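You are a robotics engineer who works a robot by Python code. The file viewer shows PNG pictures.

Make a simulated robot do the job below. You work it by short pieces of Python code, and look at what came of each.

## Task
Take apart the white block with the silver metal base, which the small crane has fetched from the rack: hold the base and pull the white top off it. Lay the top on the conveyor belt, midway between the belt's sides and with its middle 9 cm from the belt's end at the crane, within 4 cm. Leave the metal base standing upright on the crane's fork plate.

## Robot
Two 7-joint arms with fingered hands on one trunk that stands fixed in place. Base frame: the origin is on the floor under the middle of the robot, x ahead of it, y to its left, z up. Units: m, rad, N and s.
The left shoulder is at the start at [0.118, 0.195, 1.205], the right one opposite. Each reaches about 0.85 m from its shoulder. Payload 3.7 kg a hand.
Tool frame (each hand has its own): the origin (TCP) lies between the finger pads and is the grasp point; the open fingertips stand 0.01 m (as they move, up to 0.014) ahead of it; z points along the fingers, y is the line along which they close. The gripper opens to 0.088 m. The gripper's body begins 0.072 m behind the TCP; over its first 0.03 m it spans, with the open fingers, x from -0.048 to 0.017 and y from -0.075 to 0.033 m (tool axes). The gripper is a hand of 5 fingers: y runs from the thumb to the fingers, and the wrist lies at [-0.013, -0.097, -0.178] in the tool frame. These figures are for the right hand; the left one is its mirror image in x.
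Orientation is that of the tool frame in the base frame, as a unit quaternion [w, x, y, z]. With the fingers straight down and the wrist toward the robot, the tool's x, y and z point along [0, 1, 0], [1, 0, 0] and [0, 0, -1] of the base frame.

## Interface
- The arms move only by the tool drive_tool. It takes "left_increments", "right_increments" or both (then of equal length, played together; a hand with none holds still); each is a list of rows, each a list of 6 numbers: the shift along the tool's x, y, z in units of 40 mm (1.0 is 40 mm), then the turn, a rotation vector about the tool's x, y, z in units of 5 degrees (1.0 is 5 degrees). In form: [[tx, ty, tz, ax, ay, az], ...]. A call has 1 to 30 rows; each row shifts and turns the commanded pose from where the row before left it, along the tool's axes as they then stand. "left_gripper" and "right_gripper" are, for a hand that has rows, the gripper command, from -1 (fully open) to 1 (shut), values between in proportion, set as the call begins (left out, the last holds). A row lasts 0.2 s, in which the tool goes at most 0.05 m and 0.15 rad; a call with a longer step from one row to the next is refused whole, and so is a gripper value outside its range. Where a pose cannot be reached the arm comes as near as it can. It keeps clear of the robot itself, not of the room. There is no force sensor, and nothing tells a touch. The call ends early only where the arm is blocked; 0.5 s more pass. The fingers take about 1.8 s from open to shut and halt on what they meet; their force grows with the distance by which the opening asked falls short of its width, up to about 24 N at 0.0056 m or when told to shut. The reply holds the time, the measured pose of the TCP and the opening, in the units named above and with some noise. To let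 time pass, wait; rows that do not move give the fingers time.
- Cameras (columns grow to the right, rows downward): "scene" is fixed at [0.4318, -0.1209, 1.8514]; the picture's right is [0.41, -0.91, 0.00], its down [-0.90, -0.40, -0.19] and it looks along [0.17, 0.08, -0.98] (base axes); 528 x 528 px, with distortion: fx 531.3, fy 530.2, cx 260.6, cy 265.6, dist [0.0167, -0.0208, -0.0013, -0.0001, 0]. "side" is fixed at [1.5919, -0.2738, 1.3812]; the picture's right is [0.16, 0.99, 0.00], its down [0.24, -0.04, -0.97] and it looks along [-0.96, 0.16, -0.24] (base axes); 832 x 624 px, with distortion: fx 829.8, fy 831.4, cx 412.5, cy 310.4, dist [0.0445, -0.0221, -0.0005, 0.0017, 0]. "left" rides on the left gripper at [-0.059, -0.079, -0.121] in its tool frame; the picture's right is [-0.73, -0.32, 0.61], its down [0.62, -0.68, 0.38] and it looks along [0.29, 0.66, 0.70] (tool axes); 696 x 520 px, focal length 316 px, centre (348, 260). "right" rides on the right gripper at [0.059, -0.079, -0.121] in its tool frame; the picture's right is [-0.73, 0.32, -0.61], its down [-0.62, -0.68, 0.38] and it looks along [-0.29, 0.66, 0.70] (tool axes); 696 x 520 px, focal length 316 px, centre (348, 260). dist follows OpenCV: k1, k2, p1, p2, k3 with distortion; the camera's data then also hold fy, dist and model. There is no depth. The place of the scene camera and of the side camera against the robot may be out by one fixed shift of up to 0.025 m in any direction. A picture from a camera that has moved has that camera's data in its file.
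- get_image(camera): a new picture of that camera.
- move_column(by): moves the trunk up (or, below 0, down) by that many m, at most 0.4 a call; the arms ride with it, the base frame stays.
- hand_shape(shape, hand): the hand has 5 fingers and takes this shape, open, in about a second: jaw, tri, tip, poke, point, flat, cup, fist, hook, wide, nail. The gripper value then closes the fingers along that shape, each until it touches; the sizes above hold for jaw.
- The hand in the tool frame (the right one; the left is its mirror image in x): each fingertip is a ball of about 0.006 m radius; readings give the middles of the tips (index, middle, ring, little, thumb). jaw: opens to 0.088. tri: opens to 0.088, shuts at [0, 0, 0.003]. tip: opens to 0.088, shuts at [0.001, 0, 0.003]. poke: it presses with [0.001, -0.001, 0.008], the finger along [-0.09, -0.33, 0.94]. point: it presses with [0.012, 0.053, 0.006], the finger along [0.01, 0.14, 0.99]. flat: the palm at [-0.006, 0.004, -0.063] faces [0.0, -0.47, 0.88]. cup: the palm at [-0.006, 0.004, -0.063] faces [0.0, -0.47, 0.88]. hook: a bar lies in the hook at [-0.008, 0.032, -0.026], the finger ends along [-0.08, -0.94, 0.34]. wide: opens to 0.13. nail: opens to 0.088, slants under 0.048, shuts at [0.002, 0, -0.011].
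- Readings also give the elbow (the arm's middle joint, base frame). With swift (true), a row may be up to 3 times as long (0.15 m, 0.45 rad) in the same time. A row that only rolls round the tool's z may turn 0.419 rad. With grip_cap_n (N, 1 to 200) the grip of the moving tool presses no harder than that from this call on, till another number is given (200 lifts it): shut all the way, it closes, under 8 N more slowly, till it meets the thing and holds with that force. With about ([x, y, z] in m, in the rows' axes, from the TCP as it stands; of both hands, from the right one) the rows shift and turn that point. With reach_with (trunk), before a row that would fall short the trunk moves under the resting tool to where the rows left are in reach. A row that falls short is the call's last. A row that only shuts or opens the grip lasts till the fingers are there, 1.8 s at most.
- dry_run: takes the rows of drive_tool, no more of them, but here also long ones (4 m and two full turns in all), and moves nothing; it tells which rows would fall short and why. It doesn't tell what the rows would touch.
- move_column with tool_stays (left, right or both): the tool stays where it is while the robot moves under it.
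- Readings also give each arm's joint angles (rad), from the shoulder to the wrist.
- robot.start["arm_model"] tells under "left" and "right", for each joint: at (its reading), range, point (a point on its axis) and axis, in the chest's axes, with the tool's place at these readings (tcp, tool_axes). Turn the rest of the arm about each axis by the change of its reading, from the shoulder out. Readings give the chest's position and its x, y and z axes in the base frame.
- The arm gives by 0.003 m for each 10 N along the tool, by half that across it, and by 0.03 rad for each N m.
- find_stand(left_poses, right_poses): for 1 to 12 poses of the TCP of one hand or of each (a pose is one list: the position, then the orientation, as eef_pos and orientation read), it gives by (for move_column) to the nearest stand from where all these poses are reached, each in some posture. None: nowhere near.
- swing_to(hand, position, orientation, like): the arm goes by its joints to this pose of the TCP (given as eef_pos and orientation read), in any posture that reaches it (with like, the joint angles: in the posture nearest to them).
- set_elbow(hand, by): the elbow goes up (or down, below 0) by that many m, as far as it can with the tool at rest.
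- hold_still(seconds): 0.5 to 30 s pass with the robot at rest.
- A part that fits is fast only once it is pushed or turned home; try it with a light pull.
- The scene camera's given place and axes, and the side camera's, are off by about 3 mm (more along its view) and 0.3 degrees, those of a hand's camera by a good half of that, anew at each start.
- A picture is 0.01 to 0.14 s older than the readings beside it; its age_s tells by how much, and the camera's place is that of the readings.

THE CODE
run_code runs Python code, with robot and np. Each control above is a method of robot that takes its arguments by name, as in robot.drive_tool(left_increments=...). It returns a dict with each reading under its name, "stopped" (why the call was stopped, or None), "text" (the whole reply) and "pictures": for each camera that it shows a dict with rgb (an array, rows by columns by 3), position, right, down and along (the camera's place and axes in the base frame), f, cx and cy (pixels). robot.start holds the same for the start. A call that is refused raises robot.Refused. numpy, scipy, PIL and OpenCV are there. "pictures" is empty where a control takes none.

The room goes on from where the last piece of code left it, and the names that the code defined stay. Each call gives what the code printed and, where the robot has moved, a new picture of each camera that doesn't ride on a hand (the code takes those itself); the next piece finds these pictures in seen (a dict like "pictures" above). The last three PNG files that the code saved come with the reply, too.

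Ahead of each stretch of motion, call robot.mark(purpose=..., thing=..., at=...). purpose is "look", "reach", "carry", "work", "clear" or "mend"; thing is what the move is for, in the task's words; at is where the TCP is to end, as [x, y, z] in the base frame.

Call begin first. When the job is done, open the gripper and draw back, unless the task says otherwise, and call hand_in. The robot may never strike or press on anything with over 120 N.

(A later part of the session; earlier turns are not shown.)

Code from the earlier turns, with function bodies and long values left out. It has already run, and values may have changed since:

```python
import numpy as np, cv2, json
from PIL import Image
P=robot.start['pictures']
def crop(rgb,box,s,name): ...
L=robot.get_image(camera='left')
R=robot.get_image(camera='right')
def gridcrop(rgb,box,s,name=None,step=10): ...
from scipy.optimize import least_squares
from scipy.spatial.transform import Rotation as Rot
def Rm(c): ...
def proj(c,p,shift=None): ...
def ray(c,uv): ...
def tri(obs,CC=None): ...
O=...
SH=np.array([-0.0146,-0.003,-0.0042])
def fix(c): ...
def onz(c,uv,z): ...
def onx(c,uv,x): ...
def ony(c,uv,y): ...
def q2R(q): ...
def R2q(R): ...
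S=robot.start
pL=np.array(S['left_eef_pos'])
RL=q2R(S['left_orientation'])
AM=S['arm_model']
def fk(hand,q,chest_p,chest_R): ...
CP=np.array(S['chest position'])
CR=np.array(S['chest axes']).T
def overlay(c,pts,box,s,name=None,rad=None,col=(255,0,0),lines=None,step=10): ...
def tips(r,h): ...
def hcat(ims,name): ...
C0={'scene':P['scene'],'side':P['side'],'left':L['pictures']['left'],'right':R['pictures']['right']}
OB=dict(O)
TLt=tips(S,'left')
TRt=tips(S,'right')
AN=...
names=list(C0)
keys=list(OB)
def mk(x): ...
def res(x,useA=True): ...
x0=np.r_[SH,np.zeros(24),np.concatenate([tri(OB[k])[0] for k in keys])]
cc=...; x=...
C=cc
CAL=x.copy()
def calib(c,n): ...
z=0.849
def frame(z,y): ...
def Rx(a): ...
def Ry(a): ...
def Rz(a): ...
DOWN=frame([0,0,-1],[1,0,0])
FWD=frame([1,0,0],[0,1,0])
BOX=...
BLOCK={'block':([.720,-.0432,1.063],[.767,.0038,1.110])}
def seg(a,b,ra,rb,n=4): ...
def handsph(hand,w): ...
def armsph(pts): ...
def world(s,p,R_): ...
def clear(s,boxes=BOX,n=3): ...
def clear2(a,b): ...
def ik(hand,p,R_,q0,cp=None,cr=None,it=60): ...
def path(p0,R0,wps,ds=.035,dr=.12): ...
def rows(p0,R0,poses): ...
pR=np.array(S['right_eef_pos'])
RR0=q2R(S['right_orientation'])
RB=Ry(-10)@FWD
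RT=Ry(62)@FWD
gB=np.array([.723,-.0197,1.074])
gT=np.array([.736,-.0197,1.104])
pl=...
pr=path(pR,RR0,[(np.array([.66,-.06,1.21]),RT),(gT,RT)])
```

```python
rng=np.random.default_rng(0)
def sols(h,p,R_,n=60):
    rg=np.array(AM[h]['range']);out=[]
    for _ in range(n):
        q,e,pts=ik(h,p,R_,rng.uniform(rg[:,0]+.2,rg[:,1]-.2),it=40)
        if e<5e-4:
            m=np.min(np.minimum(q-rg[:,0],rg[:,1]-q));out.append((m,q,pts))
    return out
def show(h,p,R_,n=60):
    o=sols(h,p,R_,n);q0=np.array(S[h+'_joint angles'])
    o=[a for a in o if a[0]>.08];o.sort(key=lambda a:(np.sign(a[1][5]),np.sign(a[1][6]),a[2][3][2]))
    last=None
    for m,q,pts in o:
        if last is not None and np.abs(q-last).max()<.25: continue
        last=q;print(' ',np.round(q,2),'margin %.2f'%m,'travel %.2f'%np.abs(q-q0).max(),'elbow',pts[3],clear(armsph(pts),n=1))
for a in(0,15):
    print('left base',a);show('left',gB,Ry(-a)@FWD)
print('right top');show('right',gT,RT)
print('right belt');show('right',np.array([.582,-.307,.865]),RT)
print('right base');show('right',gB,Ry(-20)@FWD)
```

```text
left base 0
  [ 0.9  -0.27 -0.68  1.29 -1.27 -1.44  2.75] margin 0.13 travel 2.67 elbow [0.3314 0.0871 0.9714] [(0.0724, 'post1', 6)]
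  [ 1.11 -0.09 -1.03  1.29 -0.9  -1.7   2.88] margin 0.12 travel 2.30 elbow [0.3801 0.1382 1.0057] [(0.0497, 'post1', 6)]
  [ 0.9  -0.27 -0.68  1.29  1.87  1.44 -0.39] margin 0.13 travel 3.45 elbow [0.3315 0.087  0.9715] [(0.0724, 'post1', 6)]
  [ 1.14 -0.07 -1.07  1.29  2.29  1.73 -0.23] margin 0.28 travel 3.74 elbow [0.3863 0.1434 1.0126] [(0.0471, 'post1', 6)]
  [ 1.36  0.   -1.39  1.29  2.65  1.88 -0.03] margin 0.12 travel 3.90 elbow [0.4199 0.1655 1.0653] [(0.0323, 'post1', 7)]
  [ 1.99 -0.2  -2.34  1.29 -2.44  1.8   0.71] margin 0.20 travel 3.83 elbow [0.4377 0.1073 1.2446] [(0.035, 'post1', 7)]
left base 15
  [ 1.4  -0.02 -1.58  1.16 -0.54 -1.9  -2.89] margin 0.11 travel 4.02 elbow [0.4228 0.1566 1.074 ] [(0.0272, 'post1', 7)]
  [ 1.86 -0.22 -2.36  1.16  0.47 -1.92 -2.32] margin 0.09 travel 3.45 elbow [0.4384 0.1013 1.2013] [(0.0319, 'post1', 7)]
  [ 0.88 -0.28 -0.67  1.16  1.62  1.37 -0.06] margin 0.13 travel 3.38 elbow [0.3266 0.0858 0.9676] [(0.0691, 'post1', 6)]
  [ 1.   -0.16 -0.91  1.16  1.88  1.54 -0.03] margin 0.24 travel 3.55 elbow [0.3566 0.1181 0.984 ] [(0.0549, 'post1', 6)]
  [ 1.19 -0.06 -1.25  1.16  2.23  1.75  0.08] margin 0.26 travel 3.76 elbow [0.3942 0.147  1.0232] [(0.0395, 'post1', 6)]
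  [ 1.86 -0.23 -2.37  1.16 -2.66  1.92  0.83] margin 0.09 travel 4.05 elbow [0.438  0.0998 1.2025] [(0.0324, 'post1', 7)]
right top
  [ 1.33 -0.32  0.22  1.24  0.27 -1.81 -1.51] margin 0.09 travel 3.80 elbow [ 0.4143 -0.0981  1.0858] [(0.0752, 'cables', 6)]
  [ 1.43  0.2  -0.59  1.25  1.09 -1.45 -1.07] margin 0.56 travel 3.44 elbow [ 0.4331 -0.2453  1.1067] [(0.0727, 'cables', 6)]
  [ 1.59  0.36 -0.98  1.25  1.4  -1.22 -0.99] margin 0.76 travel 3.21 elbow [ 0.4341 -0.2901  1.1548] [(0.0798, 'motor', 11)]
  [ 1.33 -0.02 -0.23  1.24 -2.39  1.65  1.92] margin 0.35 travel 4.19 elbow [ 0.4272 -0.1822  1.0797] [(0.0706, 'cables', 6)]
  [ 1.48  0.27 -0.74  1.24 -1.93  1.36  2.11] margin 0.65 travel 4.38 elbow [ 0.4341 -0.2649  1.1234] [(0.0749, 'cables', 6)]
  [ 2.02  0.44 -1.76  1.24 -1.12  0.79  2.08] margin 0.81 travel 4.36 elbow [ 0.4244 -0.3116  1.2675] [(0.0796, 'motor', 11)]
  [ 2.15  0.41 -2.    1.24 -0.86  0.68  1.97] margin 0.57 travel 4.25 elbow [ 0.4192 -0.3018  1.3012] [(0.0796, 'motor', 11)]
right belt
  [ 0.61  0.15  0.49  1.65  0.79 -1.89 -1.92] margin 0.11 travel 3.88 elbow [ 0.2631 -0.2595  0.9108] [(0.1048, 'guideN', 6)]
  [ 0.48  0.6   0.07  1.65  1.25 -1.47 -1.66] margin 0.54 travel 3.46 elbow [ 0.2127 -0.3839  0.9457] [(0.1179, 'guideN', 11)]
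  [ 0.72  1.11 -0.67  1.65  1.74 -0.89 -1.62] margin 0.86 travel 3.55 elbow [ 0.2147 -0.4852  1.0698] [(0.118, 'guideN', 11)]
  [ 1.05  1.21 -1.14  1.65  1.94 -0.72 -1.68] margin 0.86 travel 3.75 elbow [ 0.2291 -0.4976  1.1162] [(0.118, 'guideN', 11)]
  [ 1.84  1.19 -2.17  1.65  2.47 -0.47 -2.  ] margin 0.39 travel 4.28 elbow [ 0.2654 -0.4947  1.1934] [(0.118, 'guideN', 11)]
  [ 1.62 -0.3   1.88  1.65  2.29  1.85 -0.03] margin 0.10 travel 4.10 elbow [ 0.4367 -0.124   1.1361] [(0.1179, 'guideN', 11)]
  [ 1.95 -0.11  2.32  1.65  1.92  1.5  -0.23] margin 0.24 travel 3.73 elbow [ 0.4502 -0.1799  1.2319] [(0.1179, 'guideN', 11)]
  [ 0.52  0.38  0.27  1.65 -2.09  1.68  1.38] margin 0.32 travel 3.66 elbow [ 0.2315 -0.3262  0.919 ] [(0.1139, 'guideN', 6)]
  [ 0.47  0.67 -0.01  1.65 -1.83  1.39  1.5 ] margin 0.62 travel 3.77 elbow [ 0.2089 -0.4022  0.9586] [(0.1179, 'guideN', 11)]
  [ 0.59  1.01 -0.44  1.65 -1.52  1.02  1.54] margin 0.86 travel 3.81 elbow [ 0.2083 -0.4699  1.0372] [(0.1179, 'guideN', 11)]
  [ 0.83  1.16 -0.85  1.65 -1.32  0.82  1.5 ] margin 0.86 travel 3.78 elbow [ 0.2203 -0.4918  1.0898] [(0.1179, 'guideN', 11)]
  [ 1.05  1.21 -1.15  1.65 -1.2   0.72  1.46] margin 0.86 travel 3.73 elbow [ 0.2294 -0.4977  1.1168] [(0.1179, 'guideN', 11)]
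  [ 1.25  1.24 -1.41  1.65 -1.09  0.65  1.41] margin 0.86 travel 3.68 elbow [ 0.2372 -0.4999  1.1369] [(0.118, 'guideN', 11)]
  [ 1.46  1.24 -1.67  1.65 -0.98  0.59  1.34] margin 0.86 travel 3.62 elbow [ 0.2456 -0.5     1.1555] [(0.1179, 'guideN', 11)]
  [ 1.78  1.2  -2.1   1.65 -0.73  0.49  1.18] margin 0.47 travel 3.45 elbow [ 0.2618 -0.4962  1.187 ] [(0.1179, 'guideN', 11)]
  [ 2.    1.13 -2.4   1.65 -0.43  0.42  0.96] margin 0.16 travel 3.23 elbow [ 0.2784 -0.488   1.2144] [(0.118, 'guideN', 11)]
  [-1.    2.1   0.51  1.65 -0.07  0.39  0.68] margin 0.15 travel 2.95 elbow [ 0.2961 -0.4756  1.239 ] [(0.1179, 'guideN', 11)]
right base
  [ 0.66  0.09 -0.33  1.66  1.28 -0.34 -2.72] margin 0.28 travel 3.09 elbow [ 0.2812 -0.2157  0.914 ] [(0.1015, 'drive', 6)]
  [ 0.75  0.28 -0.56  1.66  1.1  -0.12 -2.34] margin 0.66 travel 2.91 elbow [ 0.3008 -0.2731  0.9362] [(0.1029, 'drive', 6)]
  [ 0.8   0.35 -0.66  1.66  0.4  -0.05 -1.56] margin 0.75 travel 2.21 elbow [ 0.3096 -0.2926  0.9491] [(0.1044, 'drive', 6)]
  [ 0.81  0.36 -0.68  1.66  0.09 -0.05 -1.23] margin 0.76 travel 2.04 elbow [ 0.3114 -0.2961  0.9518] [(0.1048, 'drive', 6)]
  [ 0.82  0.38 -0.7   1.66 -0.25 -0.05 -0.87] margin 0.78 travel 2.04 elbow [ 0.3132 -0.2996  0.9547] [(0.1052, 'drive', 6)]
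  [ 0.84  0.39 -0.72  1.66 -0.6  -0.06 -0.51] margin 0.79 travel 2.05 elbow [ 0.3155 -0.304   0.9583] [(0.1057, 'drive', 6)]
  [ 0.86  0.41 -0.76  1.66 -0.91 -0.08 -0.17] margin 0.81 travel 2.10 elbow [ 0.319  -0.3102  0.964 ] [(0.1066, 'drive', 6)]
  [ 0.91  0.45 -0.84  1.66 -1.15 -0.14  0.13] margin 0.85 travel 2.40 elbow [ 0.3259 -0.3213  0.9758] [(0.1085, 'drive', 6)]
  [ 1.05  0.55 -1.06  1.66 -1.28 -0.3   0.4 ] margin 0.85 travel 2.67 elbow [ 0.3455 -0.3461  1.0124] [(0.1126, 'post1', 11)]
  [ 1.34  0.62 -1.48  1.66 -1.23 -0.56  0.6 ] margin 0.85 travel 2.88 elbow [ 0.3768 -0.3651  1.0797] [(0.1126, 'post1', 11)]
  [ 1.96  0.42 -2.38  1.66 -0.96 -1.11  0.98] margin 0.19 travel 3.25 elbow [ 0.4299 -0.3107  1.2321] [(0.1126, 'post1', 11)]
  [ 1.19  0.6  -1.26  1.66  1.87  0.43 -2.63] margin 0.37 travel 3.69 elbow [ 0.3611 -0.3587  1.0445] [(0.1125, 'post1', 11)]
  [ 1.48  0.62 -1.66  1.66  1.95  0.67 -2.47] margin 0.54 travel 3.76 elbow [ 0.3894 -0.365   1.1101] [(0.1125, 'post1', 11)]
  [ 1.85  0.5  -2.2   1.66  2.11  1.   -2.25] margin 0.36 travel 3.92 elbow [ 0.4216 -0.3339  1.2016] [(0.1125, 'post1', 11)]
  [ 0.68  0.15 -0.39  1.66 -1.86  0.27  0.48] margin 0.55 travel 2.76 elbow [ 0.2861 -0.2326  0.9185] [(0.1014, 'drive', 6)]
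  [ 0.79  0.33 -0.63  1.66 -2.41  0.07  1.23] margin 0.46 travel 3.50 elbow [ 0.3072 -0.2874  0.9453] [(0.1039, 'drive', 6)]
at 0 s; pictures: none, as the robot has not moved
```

```python
def allsph(h,q,w=.088):
    p,R_,pts,_=fk(h,q,CP,CR);return p,np.r_[world(handsph(h,w),p,R_),armsph(pts)]
def swingcheck(h,q0,q1,other,verbose=True):
    q0=np.array(q0);q1=np.array(q1);pa=fk(h,q0,CP,CR)[0];pb=fk(h,q1,CP,CR)[0];u=(pb-pa)/np.linalg.norm(pb-pa)
    for t in np.linspace(0,1,11):
        p,s=allsph(h,q0+(q1-q0)*t);k=np.clip((p-pa)@u,0,np.linalg.norm(pb-pa));dev=np.linalg.norm(p-pa-k*u)
        print('  %.1f'%t,p,'dev %.3f'%dev,clear(s,{**BOX,**BLOCK},1),clear2(s,other))
qL0=np.array(S['left_joint angles']);qR0=np.array(S['right_joint angles'])
RB=Ry(3)@FWD;RT=Ry(68)@FWD
qg,e,pts=ik('left',gB,RB,[1.0,-.18,-.85,1.29,-1.1,-1.57,2.8]);print('grip',qg,e,clear(armsph(pts),n=1))
for pre in([.60,-.05,1.075],[.56,-.06,1.08],[.64,-.035,1.075]):
    qL1,e,pts=ik('left',np.array(pre),RB,qg);print('left',pre,qL1,e,pts[3])
    swingcheck('left',qL0,qL1,allsph('right',qR0)[1])
qgR,e,pts=ik('right',gT,RT,[1.5,.3,-.8,1.24,-1.9,1.33,2.1]);print('grip',qgR,e,clear(armsph(pts),n=1))
for pre in([.66,-.06,1.20],[.62,-.08,1.21]):
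    qR1,e,pts=ik('right',np.array(pre),RT,qgR);print('right',pre,qR1,e,pts[3])
    swingcheck('right',qR0,qR1,allsph('left',qL1)[1])
print(clear2(allsph('left',qg,.047)[1],allsph('right',qgR,.06)[1]))
```

```text
grip [ 0.9962 -0.1834 -0.8266  1.3052 -1.0659 -1.5875  2.7428] 2.188250253428206e-06 [(0.0613, 'post1', 6)]
left [0.6, -0.05, 1.075] [ 0.8063 -0.1846 -0.9991  1.6619 -1.2248 -1.8244  2.5832] 1.0864978059895343e-05 [0.3064 0.1087 0.9426]
  0.0 [0.5186 0.1245 1.3032] dev 0.000 [(0.0262, 'toprail', 9)] (0.2299, 62, 62)
  0.1 [0.5697 0.1018 1.2732] dev 0.039 [(0.0035, 'toprail', 6)] (0.2045, 62, 62)
  0.2 [0.6128 0.0799 1.2411] dev 0.070 [(-0.008, 'outer', 3)] (0.1933, 63, 62)
  0.3 [0.6466 0.0589 1.2085] dev 0.092 [(-0.019, 'toprail', 52)] (0.1898, 63, 62)
  0.4 [0.6704 0.039  1.1769] dev 0.105 [(-0.0329, 'post1', 54)] (0.187, 63, 0)
  0.5 [0.6837 0.0204 1.1476] dev 0.109 [(-0.017, 'post2', 42)] (0.1692, 63, 2)
  0.6 [0.6862 0.0032 1.122 ] dev 0.103 [(-0.0165, 'post2', 42)] (0.152, 63, 3)
  0.7 [ 0.6783 -0.0123  1.1012] dev 0.088 [(-0.0075, 'sh2', 5)] (0.1391, 63, 6)
  0.8 [ 0.6607 -0.0263  1.0861] dev 0.066 [(0.0013, 'sh2', 6)] (0.1313, 63, 9)
  0.9 [ 0.6341 -0.0387  1.0772] dev 0.036 [(0.0125, 'post2', 9)] (0.1314, 63, 20)
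  1.0 [ 0.6   -0.05   1.075] dev 0.000 [(0.0285, 'post1', 9)] (0.1203, 63, 20)
left [0.56, -0.06, 1.08] [ 0.765  -0.1992 -1.0688  1.7452 -1.2916 -1.9004  2.5265] 0.00014692110837066812 [0.2931 0.1029 0.9354]
  0.0 [0.5186 0.1245 1.3032] dev 0.000 [(0.0262, 'toprail', 9)] (0.2299, 62, 62)
  0.1 [0.5688 0.102  1.269 ] dev 0.044 [(0.002, 'toprail', 6)] (0.2017, 62, 62)
  0.2 [0.6098 0.0794 1.2332] dev 0.079 [(-0.0083, 'outer', 2)] (0.1875, 63, 62)
  0.3 [0.6404 0.0569 1.1977] dev 0.104 [(-0.019, 'toprail', 44)] (0.1821, 63, 62)
  0.4 [0.66   0.0347 1.1644] dev 0.118 [(-0.023, 'post1', 54)] (0.1755, 63, 0)
  0.5 [0.6685 0.0132 1.1349] dev 0.122 [(-0.0188, 'post1', 52)] (0.1551, 63, 3)
  0.6 [ 0.6659 -0.0067  1.1105] dev 0.115 [(-0.008, 'sh2', 31)] (0.1386, 63, 3)
  0.7 [ 0.6527 -0.0245  1.0923] dev 0.098 [(0.0011, 'sh2', 9)] (0.1292, 63, 6)
  0.8 [ 0.6299 -0.0395  1.081 ] dev 0.073 [(0.0156, 'post2', 9)] (0.1267, 62, 9)
  0.9 [ 0.5985 -0.0513  1.0769] dev 0.040 [(0.0313, 'post1', 8)] (0.1146, 63, 20)
  1.0 [ 0.5599 -0.06    1.08  ] dev 0.000 [(0.0386, 'post1', 9)] (0.1137, 62, 20)
left [0.64, -0.035, 1.075] [ 0.8567 -0.1661 -0.9311  1.584  -1.1617 -1.7481  2.6236] 4.524905693573201e-07 [0.3218 0.1158 0.9521]
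  0.0 [0.5186 0.1245 1.3032] dev 0.000 [(0.0262, 'toprail', 9)] (0.2299, 62, 62)
  0.1 [0.5705 0.1018 1.2778] dev 0.034 [(0.0045, 'toprail', 8)] (0.2075, 62, 62)
  0.2 [0.6155 0.0807 1.2501] dev 0.062 [(-0.0075, 'toprail', 5)] (0.1996, 63, 62)
  0.3 [0.6524 0.0615 1.2211] dev 0.081 [(-0.015, 'toprail', 10)] (0.1982, 63, 62)
  0.4 [0.6802 0.0442 1.1919] dev 0.093 [(-0.035, 'post1', 54)] (0.1962, 75, 62)
  0.5 [0.6981 0.0287 1.1638] dev 0.097 [(-0.0273, 'post1', 54)] (0.186, 63, 1)
  0.6 [0.7057 0.0147 1.1378] dev 0.092 [(-0.018, 'post2', 43)] (0.1704, 63, 3)
  0.7 [0.7031 0.002  1.115 ] dev 0.080 [(-0.017, 'post2', 46)] (0.156, 63, 5)
  0.8 [ 0.6907 -0.0101  1.0964] dev 0.060 [(-0.008, 'sh2', 3)] (0.1436, 63, 8)
  0.9 [ 0.6692 -0.0222  1.0828] dev 0.033 [(0.0016, 'sh2', 5)] (0.1366, 63, 9)
  1.0 [ 0.64  -0.035  1.075] dev 0.000 [(0.008, 'post2', 9)] (0.1386, 62, 9)
grip [ 1.5493  0.2531 -0.7866  1.1275 -1.8388  1.398   2.1161] 1.532093349674751e-05 [(0.0612, 'motor', 11)]
right [0.66, -0.06, 1.2] [ 1.6115  0.4098 -0.6978  1.4655 -1.7344  1.6015  2.3528] 1.7563844188471224e-05 [ 0.4291 -0.3103  1.1676]
  0.0 [ 0.5032 -0.2557  1.2345] dev 0.000 [(0.1719, 'cables', 9)] (0.1386, 9, 62)
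  0.1 [ 0.5271 -0.2241  1.2406] dev 0.011 [(0.1499, 'cables', 9)] (0.1058, 20, 63)
  0.2 [ 0.5537 -0.1973  1.2494] dev 0.025 [(0.1305, 'cables', 9)] (0.103, 20, 62)
  0.3 [ 0.5816 -0.1766  1.2577] dev 0.040 [(0.1137, 'cables', 9)] (0.1137, 40, 62)
  0.4 [ 0.6086 -0.1617  1.2622] dev 0.052 [(0.0998, 'cables', 9)] (0.0995, 38, 62)
  0.5 [ 0.6324 -0.1507  1.261 ] dev 0.060 [(0.0878, 'cables', 9)] (0.0999, 38, 62)
  0.6 [ 0.6509 -0.1408  1.2534] dev 0.061 [(0.0783, 'cables', 9)] (0.1044, 35, 62)
  0.7 [ 0.6625 -0.1288  1.2406] dev 0.056 [(0.0711, 'cables', 9)] (0.1048, 2, 62)
  0.8 [ 0.6669 -0.1121  1.2254] dev 0.043 [(0.0663, 'cables', 9)] (0.1061, 9, 16)
  0.9 [ 0.6653 -0.0892  1.2109] dev 0.024 [(0.0634, 'cables', 20)] (0.1086, 71, 63)
  1.0 [ 0.66 -0.06  1.2 ] dev 0.000 [(0.0305, 'sh1', 9)] (0.0942, 71, 62)
right [0.62, -0.08, 1.21] [ 1.5807  0.4945 -0.6512  1.6397 -1.681   1.6488  2.4469] 8.59427749021769e-07 [ 0.4169 -0.3373  1.1614]
  0.0 [ 0.5032 -0.2557  1.2345] dev 0.000 [(0.1719, 'cables', 9)] (0.1386, 9, 62)
  0.1 [ 0.5227 -0.2249  1.2397] dev 0.009 [(0.1535, 'cables', 9)] (0.1061, 20, 63)
  0.2 [ 0.5449 -0.1991  1.2479] dev 0.022 [(0.1376, 'cables', 9)] (0.1019, 20, 62)
  0.3 [ 0.5683 -0.1797  1.2561] dev 0.035 [(0.1242, 'cables', 9)] (0.112, 40, 62)
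  0.4 [ 0.5908 -0.1664  1.2611] dev 0.047 [(0.1138, 'cables', 9)] (0.0946, 38, 62)
  0.5 [ 0.6103 -0.1574  1.2608] dev 0.055 [(0.106, 'cables', 9)] (0.0903, 38, 62)
  0.6 [ 0.6245 -0.1497  1.2545] dev 0.057 [(0.1009, 'cables', 9)] (0.0947, 6, 62)
  0.7 [ 0.6322 -0.1402  1.2435] dev 0.052 [(0.0981, 'cables', 9)] (0.0854, 5, 62)
  0.8 [ 0.6331 -0.1262  1.2302] dev 0.040 [(0.0967, 'cables', 9)] (0.0846, 3, 62)
  0.9 [ 0.6282 -0.1062  1.2181] dev 0.022 [(0.0836, 'sh1', 9)] (0.0989, 3, 62)
  1.0 [ 0.62 -0.08  1.21] dev 0.000 [(0.0529, 'sh1', 9)] (0.1022, 19, 62)
(0.0141, 9, 9)
at 0 s; pictures: none, as the robot has not moved
```

```python
import time
from scipy.interpolate import CubicSpline
def slerp(R0,R1,t): return R0@Rot.from_rotvec(Rot.from_matrix(R0.T@R1).as_rotvec()*t).as_matrix()
def bez(p0,R0,ctrl,ds=.035,dr=.12):
    """Bezier in position and rotation vector; ctrl=[(p,R),...], last is the end"""
    Pp=np.array([p0]+[c[0] for c in ctrl],float);V=np.array([np.zeros(3)]+[Rot.from_matrix(R0.T@c[1]).as_rotvec() for c in ctrl])
    from math import comb
    n=len(ctrl);ts=np.linspace(0,1,201);B=np.array([[comb(n,i)*t**i*(1-t)**(n-i) for i in range(n+1)] for t in ts])
    pp=B@Pp;vv=B@V;Rr=Rot.from_rotvec(vv)
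    d=np.maximum(np.linalg.norm(np.diff(pp,axis=0),axis=1)/ds,(Rr[:-1].inv()*Rr[1:]).magnitude()/dr);c=np.r_[0,np.cumsum(d)]
    N=max(1,int(np.ceil(c[-1])));out=[]
    for k in range(1,N+1):
        t=np.interp(c[-1]*k/N,c,ts);b=np.array([comb(n,i)*t**i*(1-t)**(n-i) for i in range(n+1)])
        out.append((b@Pp,R0@Rot.from_rotvec(b@V).as_matrix()))
    return out
preL=np.array([.61,-.045,1.075]);hs=handsph('left',.088);oth=allsph('right',qR0)[1]
cands=[];t0=time.time()
for i in range(400):
    c1=(np.array([rng.uniform(.46,.56),rng.uniform(-.05,.14),rng.uniform(1.05,1.3)]),Rot.from_rotvec(rng.normal(0,.35,3)).as_matrix()@slerp(RL,RB,rng.uniform(0,.6)))
    c2=(np.array([rng.uniform(.48,.60),rng.uniform(-.12,.02),rng.uniform(1.0,1.15)]),Rot.from_rotvec(rng.normal(0,.35,3)).as_matrix()@slerp(RL,RB,rng.uniform(.3,1)))
    pp=bez(pL,RL,[c1,c2,(preL,RB)])
    cl=min(clear(world(hs,p,R_),n=1)[0][0] for p,R_ in pp[1:-1])
    if cl<.022 or len(pp)>24: continue
    q=qL0;worst=0
    for p,R_ in pp:
        q,e,pts=ik('left',p,R_,q,it=15);worst=max(worst,e)
        if worst>.02:break
    cands.append((worst,len(pp),cl,c1,c2,q))
    if time.time()-t0>40:break
cands.sort(key=lambda c:(round(c[0],3),c[1]));print(i,len(cands))
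for c in cands[:14]:
    pp=bez(pL,RL,[c[3],c[4],(preL,RB)])
    r=robot.dry_run(left_increments=rows(pL,RL,pp))
    print(round(c[0],4),c[1],c[2],c[3][0],c[4][0],np.round(c[5],2),r['text'].split('\n')[0][:150])
```

```text
399 7
0.0259 19 0.0248 [0.4714 0.1153 1.0564] [ 0.5143 -0.1076  1.0543] [ 1.73  0.76 -1.18  2.51  0.66 -1.9   1.8 ] left hand would fall short: row 5, 6, 7, 8, 9, 10, 11, 12, 13, 14 (row 5: joint 4 at its end (1 is at the shoulder); short by 0.022 m and 0.105 rad; a
0.0315 19 0.0253 [0.5217 0.1048 1.1408] [ 0.48   -0.1141  1.0783] [ 2.14  0.36 -1.68  2.32  1.01 -2.01  3.  ] left hand would fall short: row 11, 12, 13, 14, 15, 16, 17, 18, 19 (row 11: joint 6, 7 at its end (1 is at the shoulder); short by 0.012 m and 0.052 r
0.0392 18 0.0231 [0.4621 0.0818 1.1528] [ 0.5166 -0.1179  1.0477] [ 1.75  0.67 -1.22  2.51  0.52 -1.99  2.07] left hand would fall short: row 6, 7, 8, 9, 10, 11, 12, 13 (row 6: joint 4 at its end (1 is at the shoulder); short by 0.012 m and 0.07 rad; another p
0.0398 19 0.024 [0.4631 0.0841 1.1558] [ 0.488  -0.0986  1.1371] [ 2.43 -0.04 -2.02  2.23  1.1  -2.01  3.  ] left hand would fall short: row 10, 11, 12, 13, 14, 15, 16, 17, 18, 19 (row 10: joint 6, 7 at its end (1 is at the shoulder); short by 0.012 m and 0.0
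0.0512 19 0.0236 [0.4615 0.0478 1.0765] [ 0.5355 -0.0883  1.0058] [ 2.1   0.18 -1.86  2.26  0.94 -2.01  3.  ] left hand would fall short: row 10, 11, 12, 13, 14, 15, 16, 17 (row 10: joint 6, 7 at its end (1 is at the shoulder); short by 0.015 m and 0.105 rad; 
0.0523 19 0.022 [0.4614 0.0557 1.2915] [ 0.5121 -0.0735  1.0642] [ 2.07  0.22 -1.72  2.27  0.77 -2.01  3.  ] left hand would fall short: row 12, 13, 14, 15, 16, 17, 18, 19 (row 12: joint 6, 7 at its end (1 is at the shoulder); short by 0.019 m and 0.105 rad; 
0.0525 19 0.023 [0.4639 0.0741 1.1885] [ 0.4894 -0.0889  1.0361] [ 2.01  0.33 -1.79  2.48  0.52 -2.01  3.  ] left hand would fall short: row 7, 8, 9, 10, 11, 12, 15, 16, 17, 18 (row 7: joint 4 at its end (1 is at the shoulder); short by 0.004 m and 0.017 rad;
at 0 s; pictures: scene, side
```

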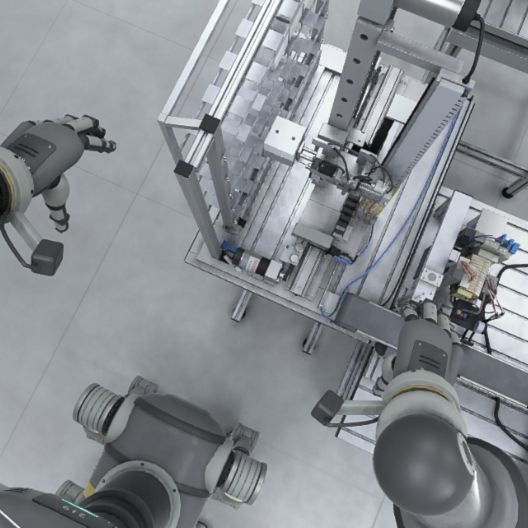

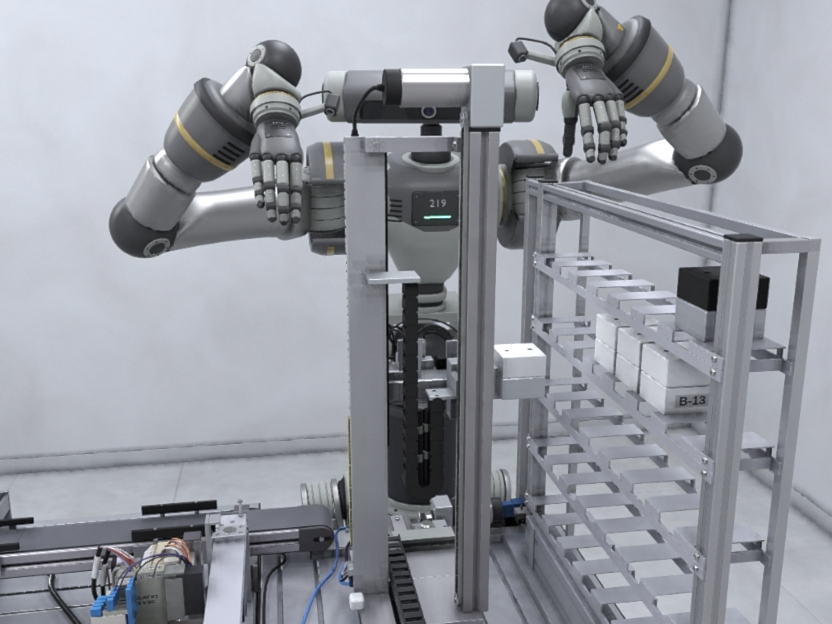

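```python
LO=np.array([b[0] for b in {**BOX,**BLOCK}.values()]);HI=np.array([b[1] for b in {**BOX,**BLOCK}.values()])
def fastclear(s):
    d=np.linalg.norm(np.maximum(0,np.maximum(LO[None]-s[:,None,:3],s[:,None,:3]-HI[None])),axis=2)-s[:,3:4];return d.min()
HS={h:handsph(h,.088) for h in('left','right')}
def allsph2(h,q):
    p,R_,pts,_=fk(h,q,CP,CR);return p,np.r_[world(HS[h],p,R_),armsph(pts)]
def swingscore(h,q0,q1,other):
    q0=np.array(q0);q1=np.array(q1);pa=fk(h,q0,CP,CR)[0];pb=fk(h,q1,CP,CR)[0];u=(pb-pa)/np.linalg.norm(pb-pa);c=1;c2=1;dv=0;zm=9;ln=0;pl_=pa
    for t in np.linspace(0,1,9):
        p,s=allsph2(h,q0+(q1-q0)*t);k=np.clip((p-pa)@u,0,np.linalg.norm(pb-pa));dv=max(dv,np.linalg.norm(p-pa-k*u));ln+=np.linalg.norm(p-pl_);pl_=p
        c=min(c,fastclear(s));c2=min(c2,clear2(s,other)[0]);zm=min(zm,p[2]-min(pa[2],pb[2]))
    return np.round([c,c2,dv,zm,ln],3)
res_=[];t0=time.time()
while time.time()-t0<45:
    pv=np.array([rng.uniform(.45,.56),rng.uniform(-.11,.04),rng.uniform(1.12,1.3)]);tv=rng.uniform(0,.5)
    Rv=Rot.from_rotvec(rng.normal(0,.15,3)).as_matrix()@slerp(RL,RB,tv)
    pp=path(pL,RL,[(pv,Rv)],.05,.15);q=qL0;ok=True;c1=1;c12=1
    for p,R_ in pp:
        q,e,pts=ik('left',p,R_,q,it=10)
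        if e>.002: ok=False;break
        s=np.r_[world(HS['left'],p,R_),armsph(pts)];c1=min(c1,fastclear(s));c12=min(c12,clear2(s,oth)[0])
    if not ok or c1<.024 or c12<.04: continue
    pre=np.array([rng.uniform(.53,.61),rng.uniform(-.11,-.05),1.08])
    q1,e,pts=ik('left',pre,RB,[.8,-.18,-1.0,1.66,-1.22,-1.82,2.58])
    if e>.001: continue
    sc=swingscore('left',q,q1,oth);res_.append((min(sc[0],sc[1]-.02),pv,tv,Rv,q,pre,q1,sc,c12))
res_.sort(key=lambda a:-a[0]);print(len(res_))
for a in res_[:12]: print(a[1],round(a[2],2),np.round(a[4],2),a[5],np.round(a[6],2),a[7],a[8])
```

```text
17
[ 0.4562 -0.0277  1.2939] 0.31 [ 2.19  0.34 -1.08  2.11  1.33 -2.01  1.96] [ 0.5843 -0.0993  1.08  ] [ 0.82 -0.31 -1.05  1.54 -1.27 -1.87  2.61] [ 0.04   0.056  0.106 -0.     0.368] 0.1044
[0.4597 0.0162 1.2831] 0.18 [ 2.31  0.43 -1.23  2.13  1.43 -2.01  1.9 ] [ 0.5616 -0.11    1.08  ] [ 0.8  -0.33 -1.09  1.56 -1.31 -1.91  2.59] [ 0.035  0.056  0.109 -0.     0.373] 0.1111
[0.4542 0.0027 1.2953] 0.21 [ 2.21  0.42 -1.09  2.15  1.39 -2.01  1.95] [ 0.5628 -0.0869  1.08  ] [ 0.78 -0.27 -1.08  1.64 -1.3  -1.9   2.56] [0.033 0.073 0.11  0.    0.373] 0.1271
[ 0.4601 -0.0025  1.2859] 0.19 [ 2.1   0.41 -1.01  2.19  1.26 -2.01  1.76] [ 0.5884 -0.1042  1.08  ] [ 0.83 -0.32 -1.04  1.51 -1.27 -1.86  2.62] [0.031 0.072 0.103 0.    0.369] 0.129
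[ 0.4553 -0.0074  1.2847] 0.3 [ 2.25  0.39 -1.19  2.25  1.23 -2.01  2.01] [ 0.564  -0.0782  1.08  ] [ 0.78 -0.25 -1.07  1.67 -1.29 -1.9   2.55] [0.053 0.05  0.109 0.    0.352] 0.1145
[0.4575 0.0279 1.2095] 0.05 [ 1.94  0.52 -1.07  2.37  1.19 -1.98  1.74] [ 0.5514 -0.0695  1.08  ] [ 0.76 -0.22 -1.09  1.73 -1.31 -1.92  2.52] [0.024 0.101 0.085 0.    0.292] 0.1528
[0.4567 0.0178 1.2652] 0.1 [ 2.06  0.46 -1.01  2.2   1.36 -2.01  1.72] [ 0.5811 -0.11    1.08  ] [ 0.83 -0.34 -1.06  1.5  -1.28 -1.88  2.62] [0.02  0.074 0.099 0.    0.366] 0.139
[0.4678 0.0064 1.294 ] 0.09 [ 2.17  0.42 -1.07  2.02  1.45 -2.01  1.78] [ 0.5723 -0.068   1.08  ] [ 0.79 -0.22 -1.05  1.68 -1.28 -1.88  2.55] [0.013 0.088 0.103 0.    0.363] 0.1253
[0.4643 0.0026 1.2996] 0.2 [ 2.12  0.4  -0.98  2.05  1.39 -2.    1.55] [ 0.5838 -0.0706  1.08  ] [ 0.8  -0.23 -1.03  1.64 -1.26 -1.86  2.57] [0.012 0.084 0.101 0.    0.369] 0.1333
[0.4606 0.0096 1.2854] 0.1 [ 2.06  0.45 -0.95  2.14  1.38 -2.    1.84] [ 0.5976 -0.0857  1.08  ] [ 0.83 -0.28 -1.02  1.55 -1.25 -1.84  2.61] [0.012 0.091 0.1   0.    0.372] 0.1456
[ 0.4562 -0.0019  1.2627] 0.03 [ 1.98  0.47 -0.94  2.16  1.38 -1.84  1.33] [ 0.5984 -0.0702  1.08  ] [ 0.82 -0.24 -1.01  1.6  -1.24 -1.84  2.59] [0.009 0.092 0.092 0.    0.352] 0.1548
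[ 0.4523 -0.0572  1.2983] 0.2 [ 2.31  0.24 -1.2   2.02  1.4  -2.01  2.25] [ 0.5467 -0.0643  1.08  ] [ 0.75 -0.21 -1.09  1.76 -1.32 -1.92  2.51] [0.048 0.028 0.116 0.    0.357] 0.0744
at 0 s; pictures: none, as the robot has not moved
```

```python
for th,pi,ya in[(10,0,0),(20,0,0),(25,5,0),(20,5,-8),(30,5,0)]:
    Rt=Rz(ya)@Ry(-pi)@Rx(th)@DOWN;g=np.array([.7435,-.022,1.101])
    print('lean',th,'pitch',pi,'yaw',ya,clear(world(handsph('left',.065),g,Rt)))
    o=[a for a in sols('left',g,Rt,40) if a[0]>.03 and a[1][5]<0];o.sort(key=lambda a:a[2][3][2]);last=None
    for m,q,pts in o:
        if last is not None and np.abs(q-last).max()<.3: continue
        last=q;print('   ',np.round(q,2),'m %.2f'%m,pts[3],clear(armsph(pts),n=1))
    pp=path(pL,RL,[(np.array([.54,-.05,1.27]),Rt),(g+[-.02,-.01,.06],Rt),(g,Rt)])
    print('  ',robot.dry_run(left_increments=rows(pL,RL,pp))['text'].split('\n')[0])
```

```text
lean 10 pitch 0 yaw 0 [(0.0084, 'sh2', 38), (0.0122, 'sh1', 35), (0.0155, 'plate', 3)]
    [ 1.42 -0.29 -0.34  1.05 -0.19 -1.71  0.31] m 0.11 [0.4213 0.09   1.1126] [(-0.0267, 'post1', 6)]
    [ 1.67  0.01 -1.03  1.05  0.56 -1.63  0.73] m 0.38 [0.4498 0.1736 1.1747] [(-0.054, 'post1', 6)]
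   every row is in reach
lean 20 pitch 0 yaw 0 [(0.0089, 'plate', 2), (0.0136, 'mast', 0), (0.0168, 'sh2', 38)]
    [ 1.44 -0.35 -0.33  0.96 -0.36 -1.7   0.23] m 0.05 [0.4167 0.0703 1.1225] [(-0.0058, 'post1', 7)]
    [ 1.55 -0.18 -0.71  0.96  0.07 -1.73  0.45] m 0.22 [0.4366 0.1154 1.1443] [(-0.0266, 'post1', 7)]
    [ 1.79 -0.02 -1.28  0.96  0.68 -1.62  0.74] m 0.38 [0.4497 0.1578 1.208 ] [(-0.0393, 'post1', 7)]
    [ 1.98 -0.01 -1.67  0.96  1.06 -1.46  0.87] m 0.40 [0.4456 0.163  1.2603] [(-0.0374, 'post1', 7)]
   every row is in reach
lean 25 pitch 5 yaw 0 [(0.0066, 'plate', 2), (0.0147, 'mast', 1), (0.0171, 'cables', 10)]
    [ 1.49 -0.2  -0.71  1.01 -0.09 -1.73  0.42] m 0.20 [0.4313 0.1088 1.128 ] [(-0.0117, 'post1', 7)]
    [ 2.01 -0.02 -1.76  1.02  1.01 -1.46  0.95] m 0.38 [0.4439 0.1586 1.2671] [(-0.0278, 'post1', 7)]
   every row is in reach
lean 20 pitch 5 yaw -8 [(0.007, 'plate', 3), (0.0177, 'mast', 2), (0.0184, 'sh2', 41)]
    [ 1.33 -0.35 -0.3   1.15 -0.39 -1.63  0.08] m 0.05 [0.4061 0.0724 1.0884] [(-0.0068, 'post1', 6)]
    [ 1.49 -0.08 -0.79  1.15  0.14 -1.67  0.42] m 0.32 [0.4384 0.1467 1.1244] [(-0.033, 'post1', 6)]
    [ 2.05  0.08 -1.79  1.15  1.08 -1.31  0.93] m 0.49 [0.4435 0.1934 1.2784] [(-0.0463, 'post1', 6)]
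    [ 2.24  0.   -2.15  1.15  1.39 -1.09  1.01] m 0.40 [0.4261 0.1699 1.3308] [(-0.0369, 'post1', 6)]
   every row is in reach
lean 30 pitch 5 yaw 0 [(0.0028, 'plate', 2), (0.0111, 'cables', 42), (0.0128, 'mast', 2)]
    [ 1.45 -0.31 -0.56  0.96 -0.35 -1.71  0.29] m 0.10 [0.4195 0.0793 1.1198] [(0.0072, 'post1', 7)]
    [ 1.57 -0.17 -0.9   0.96  0.04 -1.74  0.49] m 0.23 [0.4371 0.1147 1.1483] [(-0.0102, 'post1', 7)]
    [ 1.7  -0.09 -1.19  0.96  0.36 -1.71  0.65] m 0.30 [0.4457 0.1353 1.1829] [(-0.0197, 'post1', 7)]
    [ 1.84 -0.06 -1.47  0.96  0.67 -1.63  0.79] m 0.34 [0.4476 0.145  1.2213] [(-0.0232, 'post1', 7)]
    [ 2.12 -0.11 -2.02  0.96  1.21 -1.39  0.96] m 0.29 [0.4335 0.132  1.2938] [(-0.0145, 'post1', 7)]
   every row is in reach
at 0 s; pictures: scene, side
```

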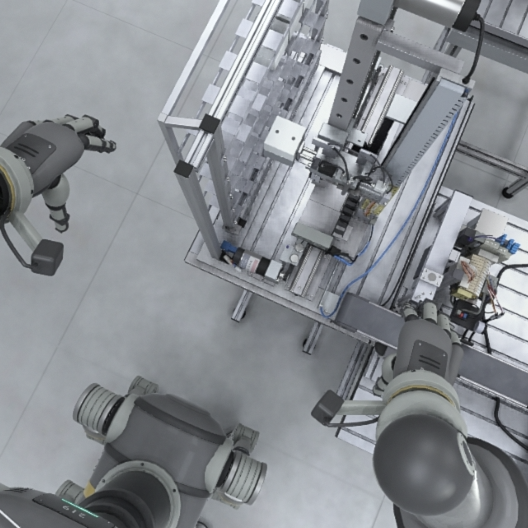

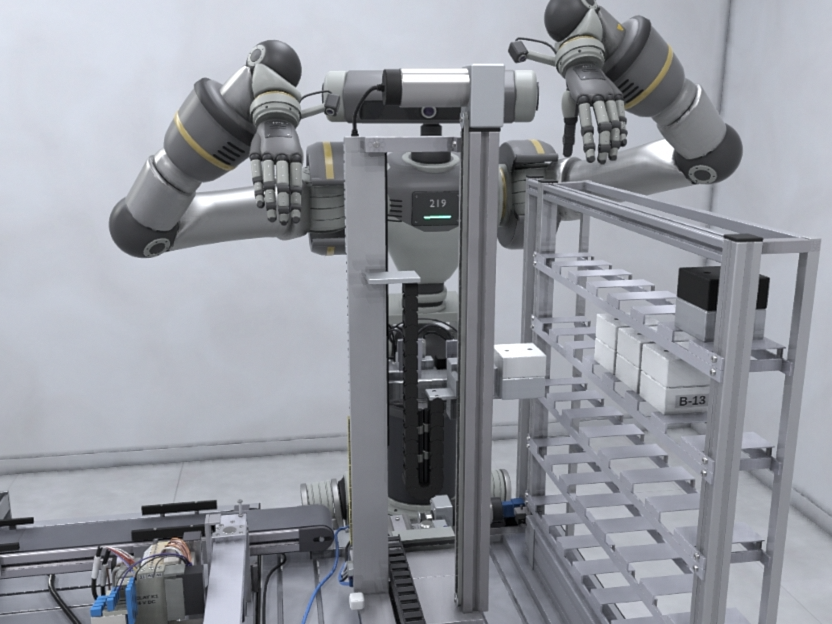

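```python
from scipy.optimize import minimize
def rv2R(a,t):
    K=np.array([[0,-a[2],a[1]],[a[2],0,-a[0]],[-a[1],a[0],0]]);return np.eye(3)+np.sin(t)*K+(1-np.cos(t))*K@K
AX={h:np.array(AM[h]['axis'])/np.linalg.norm(AM[h]['axis'],axis=1)[:,None] for h in AM};PT={h:np.array(AM[h]['point']) for h in AM}
def fk(hand,q,chest_p,chest_R):
    m=AM[hand];R=np.eye(3);t=np.zeros(3);pts=np.zeros((7,3));axs=np.zeros((7,3))
    for i in range(7):
        a=AX[hand][i];p=PT[hand][i];pts[i]=R@p+t;axs[i]=R@a;Ri=rv2R(a,q[i]-m['at'][i]);t=R@(p-Ri@p)+t;R=R@Ri
    return chest_R@(R@np.array(m['tcp'])+t)+chest_p,chest_R@R@np.array(m['tool_axes']).T,pts@chest_R.T+chest_p,axs@chest_R.T
TORSO={'t':([-.1,-.15,.7],[.23,.15,1.46])}
qpre,e,_=ik('left',preL,RB,[.85,-.18,-.95,1.62,-1.2,-1.8,2.6]);print(qpre,e)
rgL=np.array(AM['left']['range'])
def legs(qs,other,n=8):
    out=[]
    for a,b in zip(qs[:-1],qs[1:]):
        for t in np.linspace(0,1,n+1)[1:]:
            p,s=allsph2('left',a+(b-a)*t);out.append((p,fastclear(s),clear2(s,other)[0],clear(np.r_[s[:64],s[70:]],TORSO,1)[0][0]))
    return out
def cost(q1):
    o=legs([qL0,q1,qpre],oth,7);ps=np.array([pL]+[a[0] for a in o]);c=np.array([a[1] for a in o])[:-1]
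    pen=np.sum(np.maximum(0,.045-c)**2)+np.sum(np.maximum(0,.06-np.array([a[2] for a in o]))**2)+np.sum(np.maximum(0,.04-np.array([a[3] for a in o]))**2)
    return 3000*pen+np.linalg.norm(np.diff(ps,axis=0),axis=1).sum()+.1*(np.linalg.norm(q1-qL0)+np.linalg.norm(qpre-q1))
for q1 in([.9,0,-1.2,2.3,-1.0,-1.8,2.2],[1.7,.1,-1.2,2.3,.8,-1.8,1.8]):
    r=minimize(cost,q1,method='SLSQP',bounds=[(a+.1,b-.1) for a,b in rgL],options={'maxiter':25,'eps':5e-3})
    p,R_,pts,_=fk('left',r.x,CP,CR);print(r.fun,r.x,p,R_[:,2],R_[:,1],pts[3])
    for a in legs([qL0,r.x,qpre],oth,6):print('   ',a[0],np.round(a[1:],3))
```

```text
[ 0.8184 -0.1758 -0.9814  1.6482 -1.2066 -1.8061  2.5921] 1.393669113333366e-06
1.7407516273307015 [ 1.0558 -0.2887 -0.4877  2.1187 -1.2043 -0.0182  1.1622] [ 0.4474 -0.069   1.4903] [ 0.5918 -0.4434  0.6731] [-0.6581  0.2163  0.7212] [0.3668 0.0864 1.01  ]
    [0.5819 0.0246 1.3233] [0.037 0.174 0.14 ]
    [ 0.5994 -0.056   1.3735] [0.092 0.131 0.147]
    [ 0.5761 -0.0971  1.434 ] [0.089 0.104 0.145]
    [ 0.5297 -0.0977  1.4805] [0.094 0.09  0.137]
    [ 0.4804 -0.0794  1.4987] [0.106 0.083 0.123]
    [ 0.4474 -0.069   1.4903] [0.121 0.081 0.089]
    [ 0.5129 -0.086   1.4489] [0.116 0.065 0.081]
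    [ 0.5685 -0.097   1.3893] [0.093 0.061 0.073]
    [ 0.6094 -0.0992  1.3159] [0.052 0.077 0.064]
    [ 0.6314 -0.0909  1.2344] [0.057 0.087 0.054]
    [ 0.6318 -0.072   1.1517] [0.048 0.098 0.043]
    [ 0.61  -0.045  1.075] [0.026 0.125 0.032]
1.94460726544427 [ 1.565   0.0702 -0.5968  2.1049  2.0906 -1.9071  0.2219] [ 0.3002 -0.0154  1.2264] [-0.1674  0.1655 -0.9719] [-0.4638 -0.8831 -0.0705] [0.4473 0.2011 1.1503]
    [0.4885 0.0791 1.2766] [0.037 0.203 0.13 ]
    [0.4526 0.0429 1.2551] [0.068 0.191 0.12 ]
    [0.4136 0.0158 1.2395] [0.101 0.157 0.093]
    [ 0.3739 -0.0025  1.2299] [0.114 0.142 0.073]
    [ 0.3356 -0.0126  1.2258] [0.108 0.137 0.063]
    [ 0.3002 -0.0154  1.2264] [0.109 0.145 0.039]
    [ 0.3754 -0.0911  1.1863] [0.092 0.108 0.092]
    [ 0.465  -0.137   1.1385] [0.079 0.082 0.145]
    [ 0.5521 -0.1437  1.0908] [0.078 0.086 0.123]
    [ 0.6153 -0.1155  1.0577] [0.044 0.092 0.097]
    [ 0.6371 -0.0732  1.0522] [0.048 0.114 0.066]
    [ 0.61  -0.045  1.075] [0.026 0.125 0.032]
at 0 s; pictures: none, as the robot has not moved
```

```python
robot.mark(purpose='reach',thing='metal base of the block',at=[0.723,-0.020,1.074])
r=robot.hand_shape(shape='tip',hand='left');print(r['text']);ST=r
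Lp=robot.get_image(camera='left')['pictures']['left'];Image.fromarray(Lp['rgb']).save('l.png')
sd=calib(robot.get_image(camera='side')['pictures']['side'],'side');sc=calib(robot.get_image(camera='scene')['pictures']['scene'],'scene')
hcat([overlay(sd,tips(r,'left'),(530,60,650,180),6,rad=.006),overlay(sc,tips(r,'left'),(10,100,130,250),5,rad=.006)],'a.png')
```

```text
time_s: 0.9
left_eef_pos: [0.5195, 0.1248, 1.303]
left_orientation: [0.0, 0.707, 0.707, 0.0]
left_width: 0.0876
left_shape: tip
left_fingertips: [[-0.0013, 0.0491, 0.0018], [0.0065, -0.0037, -0.0352], [0.0211, -0.0073, -0.0418], [0.0313, -0.0086, -0.0473], [-0.0006, -0.0499, 0.0011]]
left_joint angles: [2.063, 0.658, -0.958, 1.927, 1.395, -2.011, 1.134]
left_elbow: [0.382, 0.3763, 1.2921]
right_eef_pos: [0.5042, -0.2556, 1.234]
right_orientation: [0.0, 0.707, 0.707, 0.0]
right_width: 0.0875
right_shape: jaw
right_fingertips: [[0.0047, 0.049, 0.0017], [-0.0079, 0.0495, 0.0025], [-0.0234, 0.0504, -0.0006], [-0.0359, 0.0475, -0.0158], [-0.0009, -0.0499, 0.0005]]
right_joint angles: [1.618, 0.995, -0.574, 2.131, -1.813, 1.991, -2.274]
right_elbow: [0.3166, -0.4647, 1.1928]
trunk travel left (down, up): [-0.225, 0.19]
chest position: [0.0981, -0.0003, 1.2092]
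chest axes: [[0.9732, 0.0, -0.2299], [0.0, 1.0, 0.0], [0.2299, 0.0, 0.9732]]
at 1 s; pictures: scene, side, l.png, a.png
```

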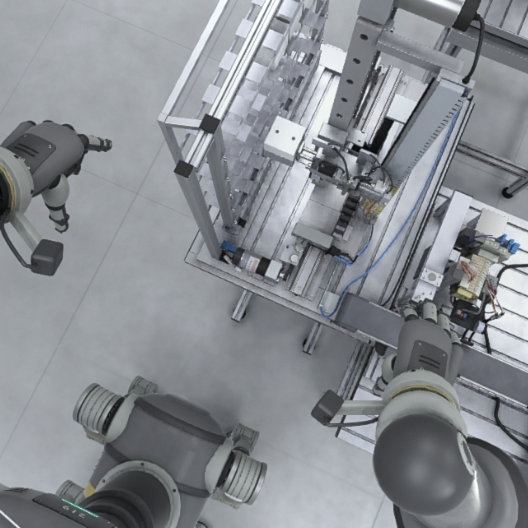

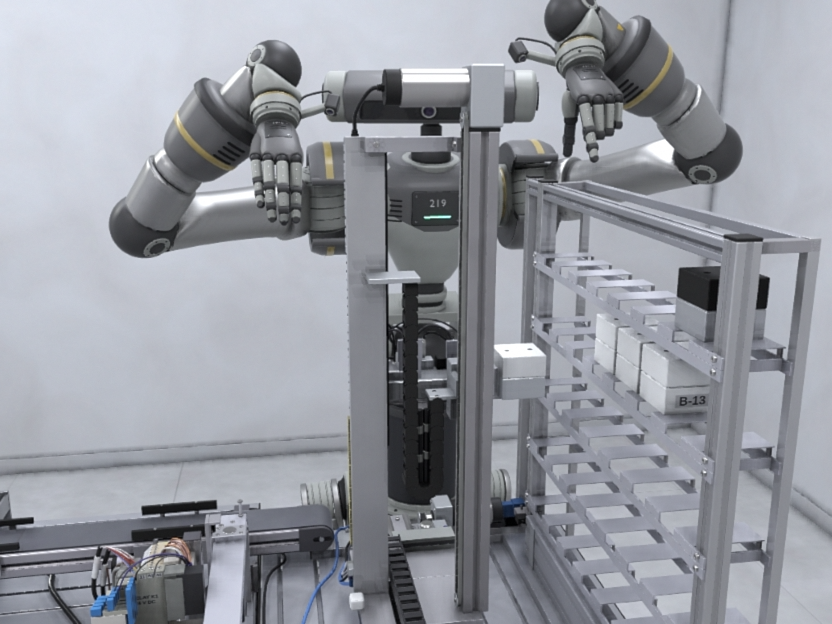

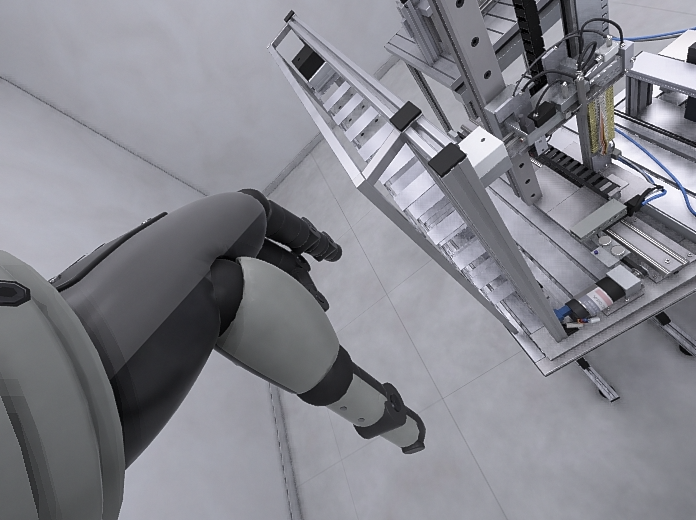

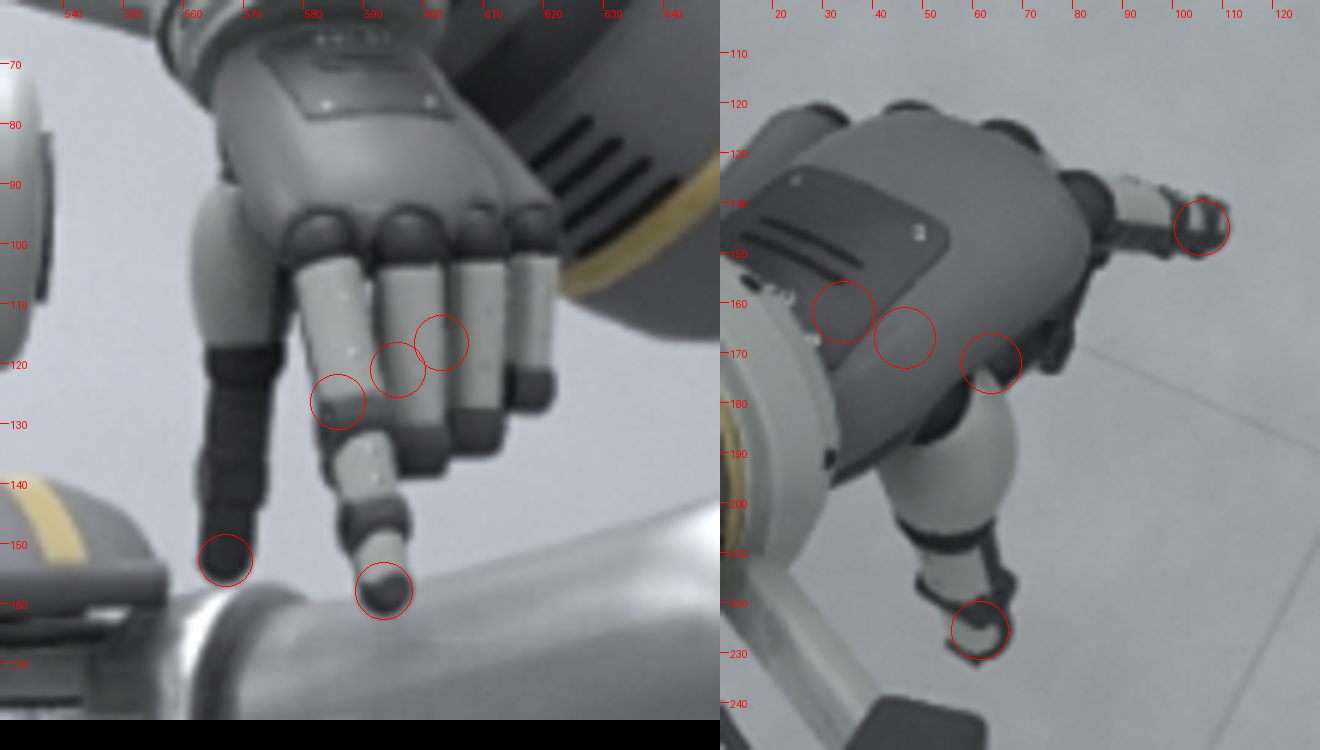

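```python
HS['left']=handsph('left',.062)
def route(v,full=False):
    pv=v[:3];Rv=RL@Rot.from_rotvec(v[3:6]).as_matrix();q=qL0;o=[];err=0
    for t in (.25,.5,.75,1):
        q,e,pts=ik('left',pL+(pv-pL)*t,slerp(RL,Rv,t),q,it=6);err+=e if e>5e-4 else 0
        p,s=allsph2('left',q);o.append((p,fastclear(s),clear2(s,oth)[0],clear(np.r_[s[:64],s[70:]],TORSO,1)[0][0]))
    q1,e,pts=ik('left',v[6:9],RB,qpre,it=8)
    o+=legs([q,q1],oth,7)
    if full:return q,q1,o,Rv
    ps=np.array([pL]+[a[0] for a in o]+[gB]);c=np.array([a[1] for a in o])
    pen=np.sum(np.maximum(0,.045-c)**2)+np.sum(np.maximum(0,.065-np.array([a[2] for a in o]))**2)+np.sum(np.maximum(0,.03-np.array([a[3] for a in o]))**2)
    return 2000*pen+np.linalg.norm(np.diff(ps,axis=0),axis=1).sum()+20*err+.1*np.linalg.norm(q1-q)+.05*np.linalg.norm(v[3:6])+3*max(0,-1.93-q[5])+3*max(0,q[3]-2.42)+3*max(0,-.3-q1[1])
outs=[]
for v0 in (np.r_[.456,-.02,1.28,Rot.from_matrix(RL.T@slerp(RL,RB,.2)).as_rotvec(),.57,-.08,1.08],np.r_[.45,.0,1.2,0,0,0,.56,-.07,1.08]):
    r=minimize(route,v0,method='Nelder-Mead',options={'maxfev':700,'initial_simplex':np.r_[[v0],v0+np.diag([.02,.03,.04,.2,.2,.2,.02,.02,.02])]})
    q,q1,o,Rv=route(r.x,True);outs.append(r.x);print(r.fun,r.x,np.round(q,2),np.round(q1,2),Rv[:,2],Rv[:,1])
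    for a in o:print('   ',a[0],np.round(a[1:],3))
    print(robot.dry_run(left_increments=rows(pL,RL,path(pL,RL,[(r.x[:3],Rv)])))['text'].split('\n')[0])
```

```text
0.9538633911543895 [ 0.4174  0.0017  1.1537  0.0651 -0.2785 -0.1335  0.6134 -0.0558  1.1394] [ 1.81  0.48 -1.07  2.42  1.31 -1.93  2.01] [ 0.93 -0.25 -0.94  1.67 -1.2  -1.84  2.45] [-0.0456 -0.2782 -0.9594] [ 0.9891  0.1223 -0.0825]
    [0.494  0.0939 1.2657] [0.043 0.199 0.116]
    [0.4684 0.0632 1.2284] [0.065 0.174 0.099]
    [0.4429 0.0324 1.191 ] [0.09  0.157 0.083]
    [0.4174 0.0017 1.1537] [0.119 0.151 0.059]
    [ 0.477  -0.0448  1.1661] [0.086 0.113 0.088]
    [ 0.5322 -0.0747  1.1761] [0.057 0.094 0.114]
    [ 0.5792 -0.0878  1.1798] [0.045 0.094 0.127]
    [ 0.6137 -0.0867  1.1757] [0.046 0.101 0.133]
    [ 0.6319 -0.0767  1.165 ] [0.049 0.111 0.119]
    [ 0.6315 -0.0642  1.1513] [0.05  0.103 0.09 ]
    [ 0.6133 -0.0558  1.1394] [0.045 0.089 0.056]
every row is in reach
0.950196190938766 [ 0.4176  0.007   1.1688 -0.0048 -0.1686  0.0362  0.5945 -0.0549  1.1344] [ 1.86  0.48 -1.06  2.42  1.31 -1.93  1.81] [ 0.89 -0.24 -0.97  1.72 -1.23 -1.87  2.43] [ 0.0018 -0.1679 -0.9858] [ 0.9993 -0.0357  0.0079]
    [0.494  0.0952 1.2694] [0.043 0.2   0.114]
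    [0.4685 0.0658 1.2359] [0.065 0.178 0.096]
    [0.4431 0.0364 1.2023] [0.09  0.163 0.077]
    [0.4176 0.007  1.1688] [0.119 0.16  0.052]
    [ 0.4751 -0.0397  1.1773] [0.084 0.115 0.082]
    [ 0.5279 -0.0706  1.1832] [0.057 0.09  0.108]
    [ 0.5725 -0.0851  1.183 ] [0.045 0.088 0.122]
    [ 0.6045 -0.0856  1.1756] [0.045 0.095 0.127]
    [ 0.6198 -0.0766  1.1625] [0.048 0.107 0.117]
    [ 0.6163 -0.0642  1.1472] [0.052 0.104 0.085]
    [ 0.5944 -0.0549  1.1344] [0.045 0.089 0.047]
every row is in reach
at 1 s; pictures: scene, side
```

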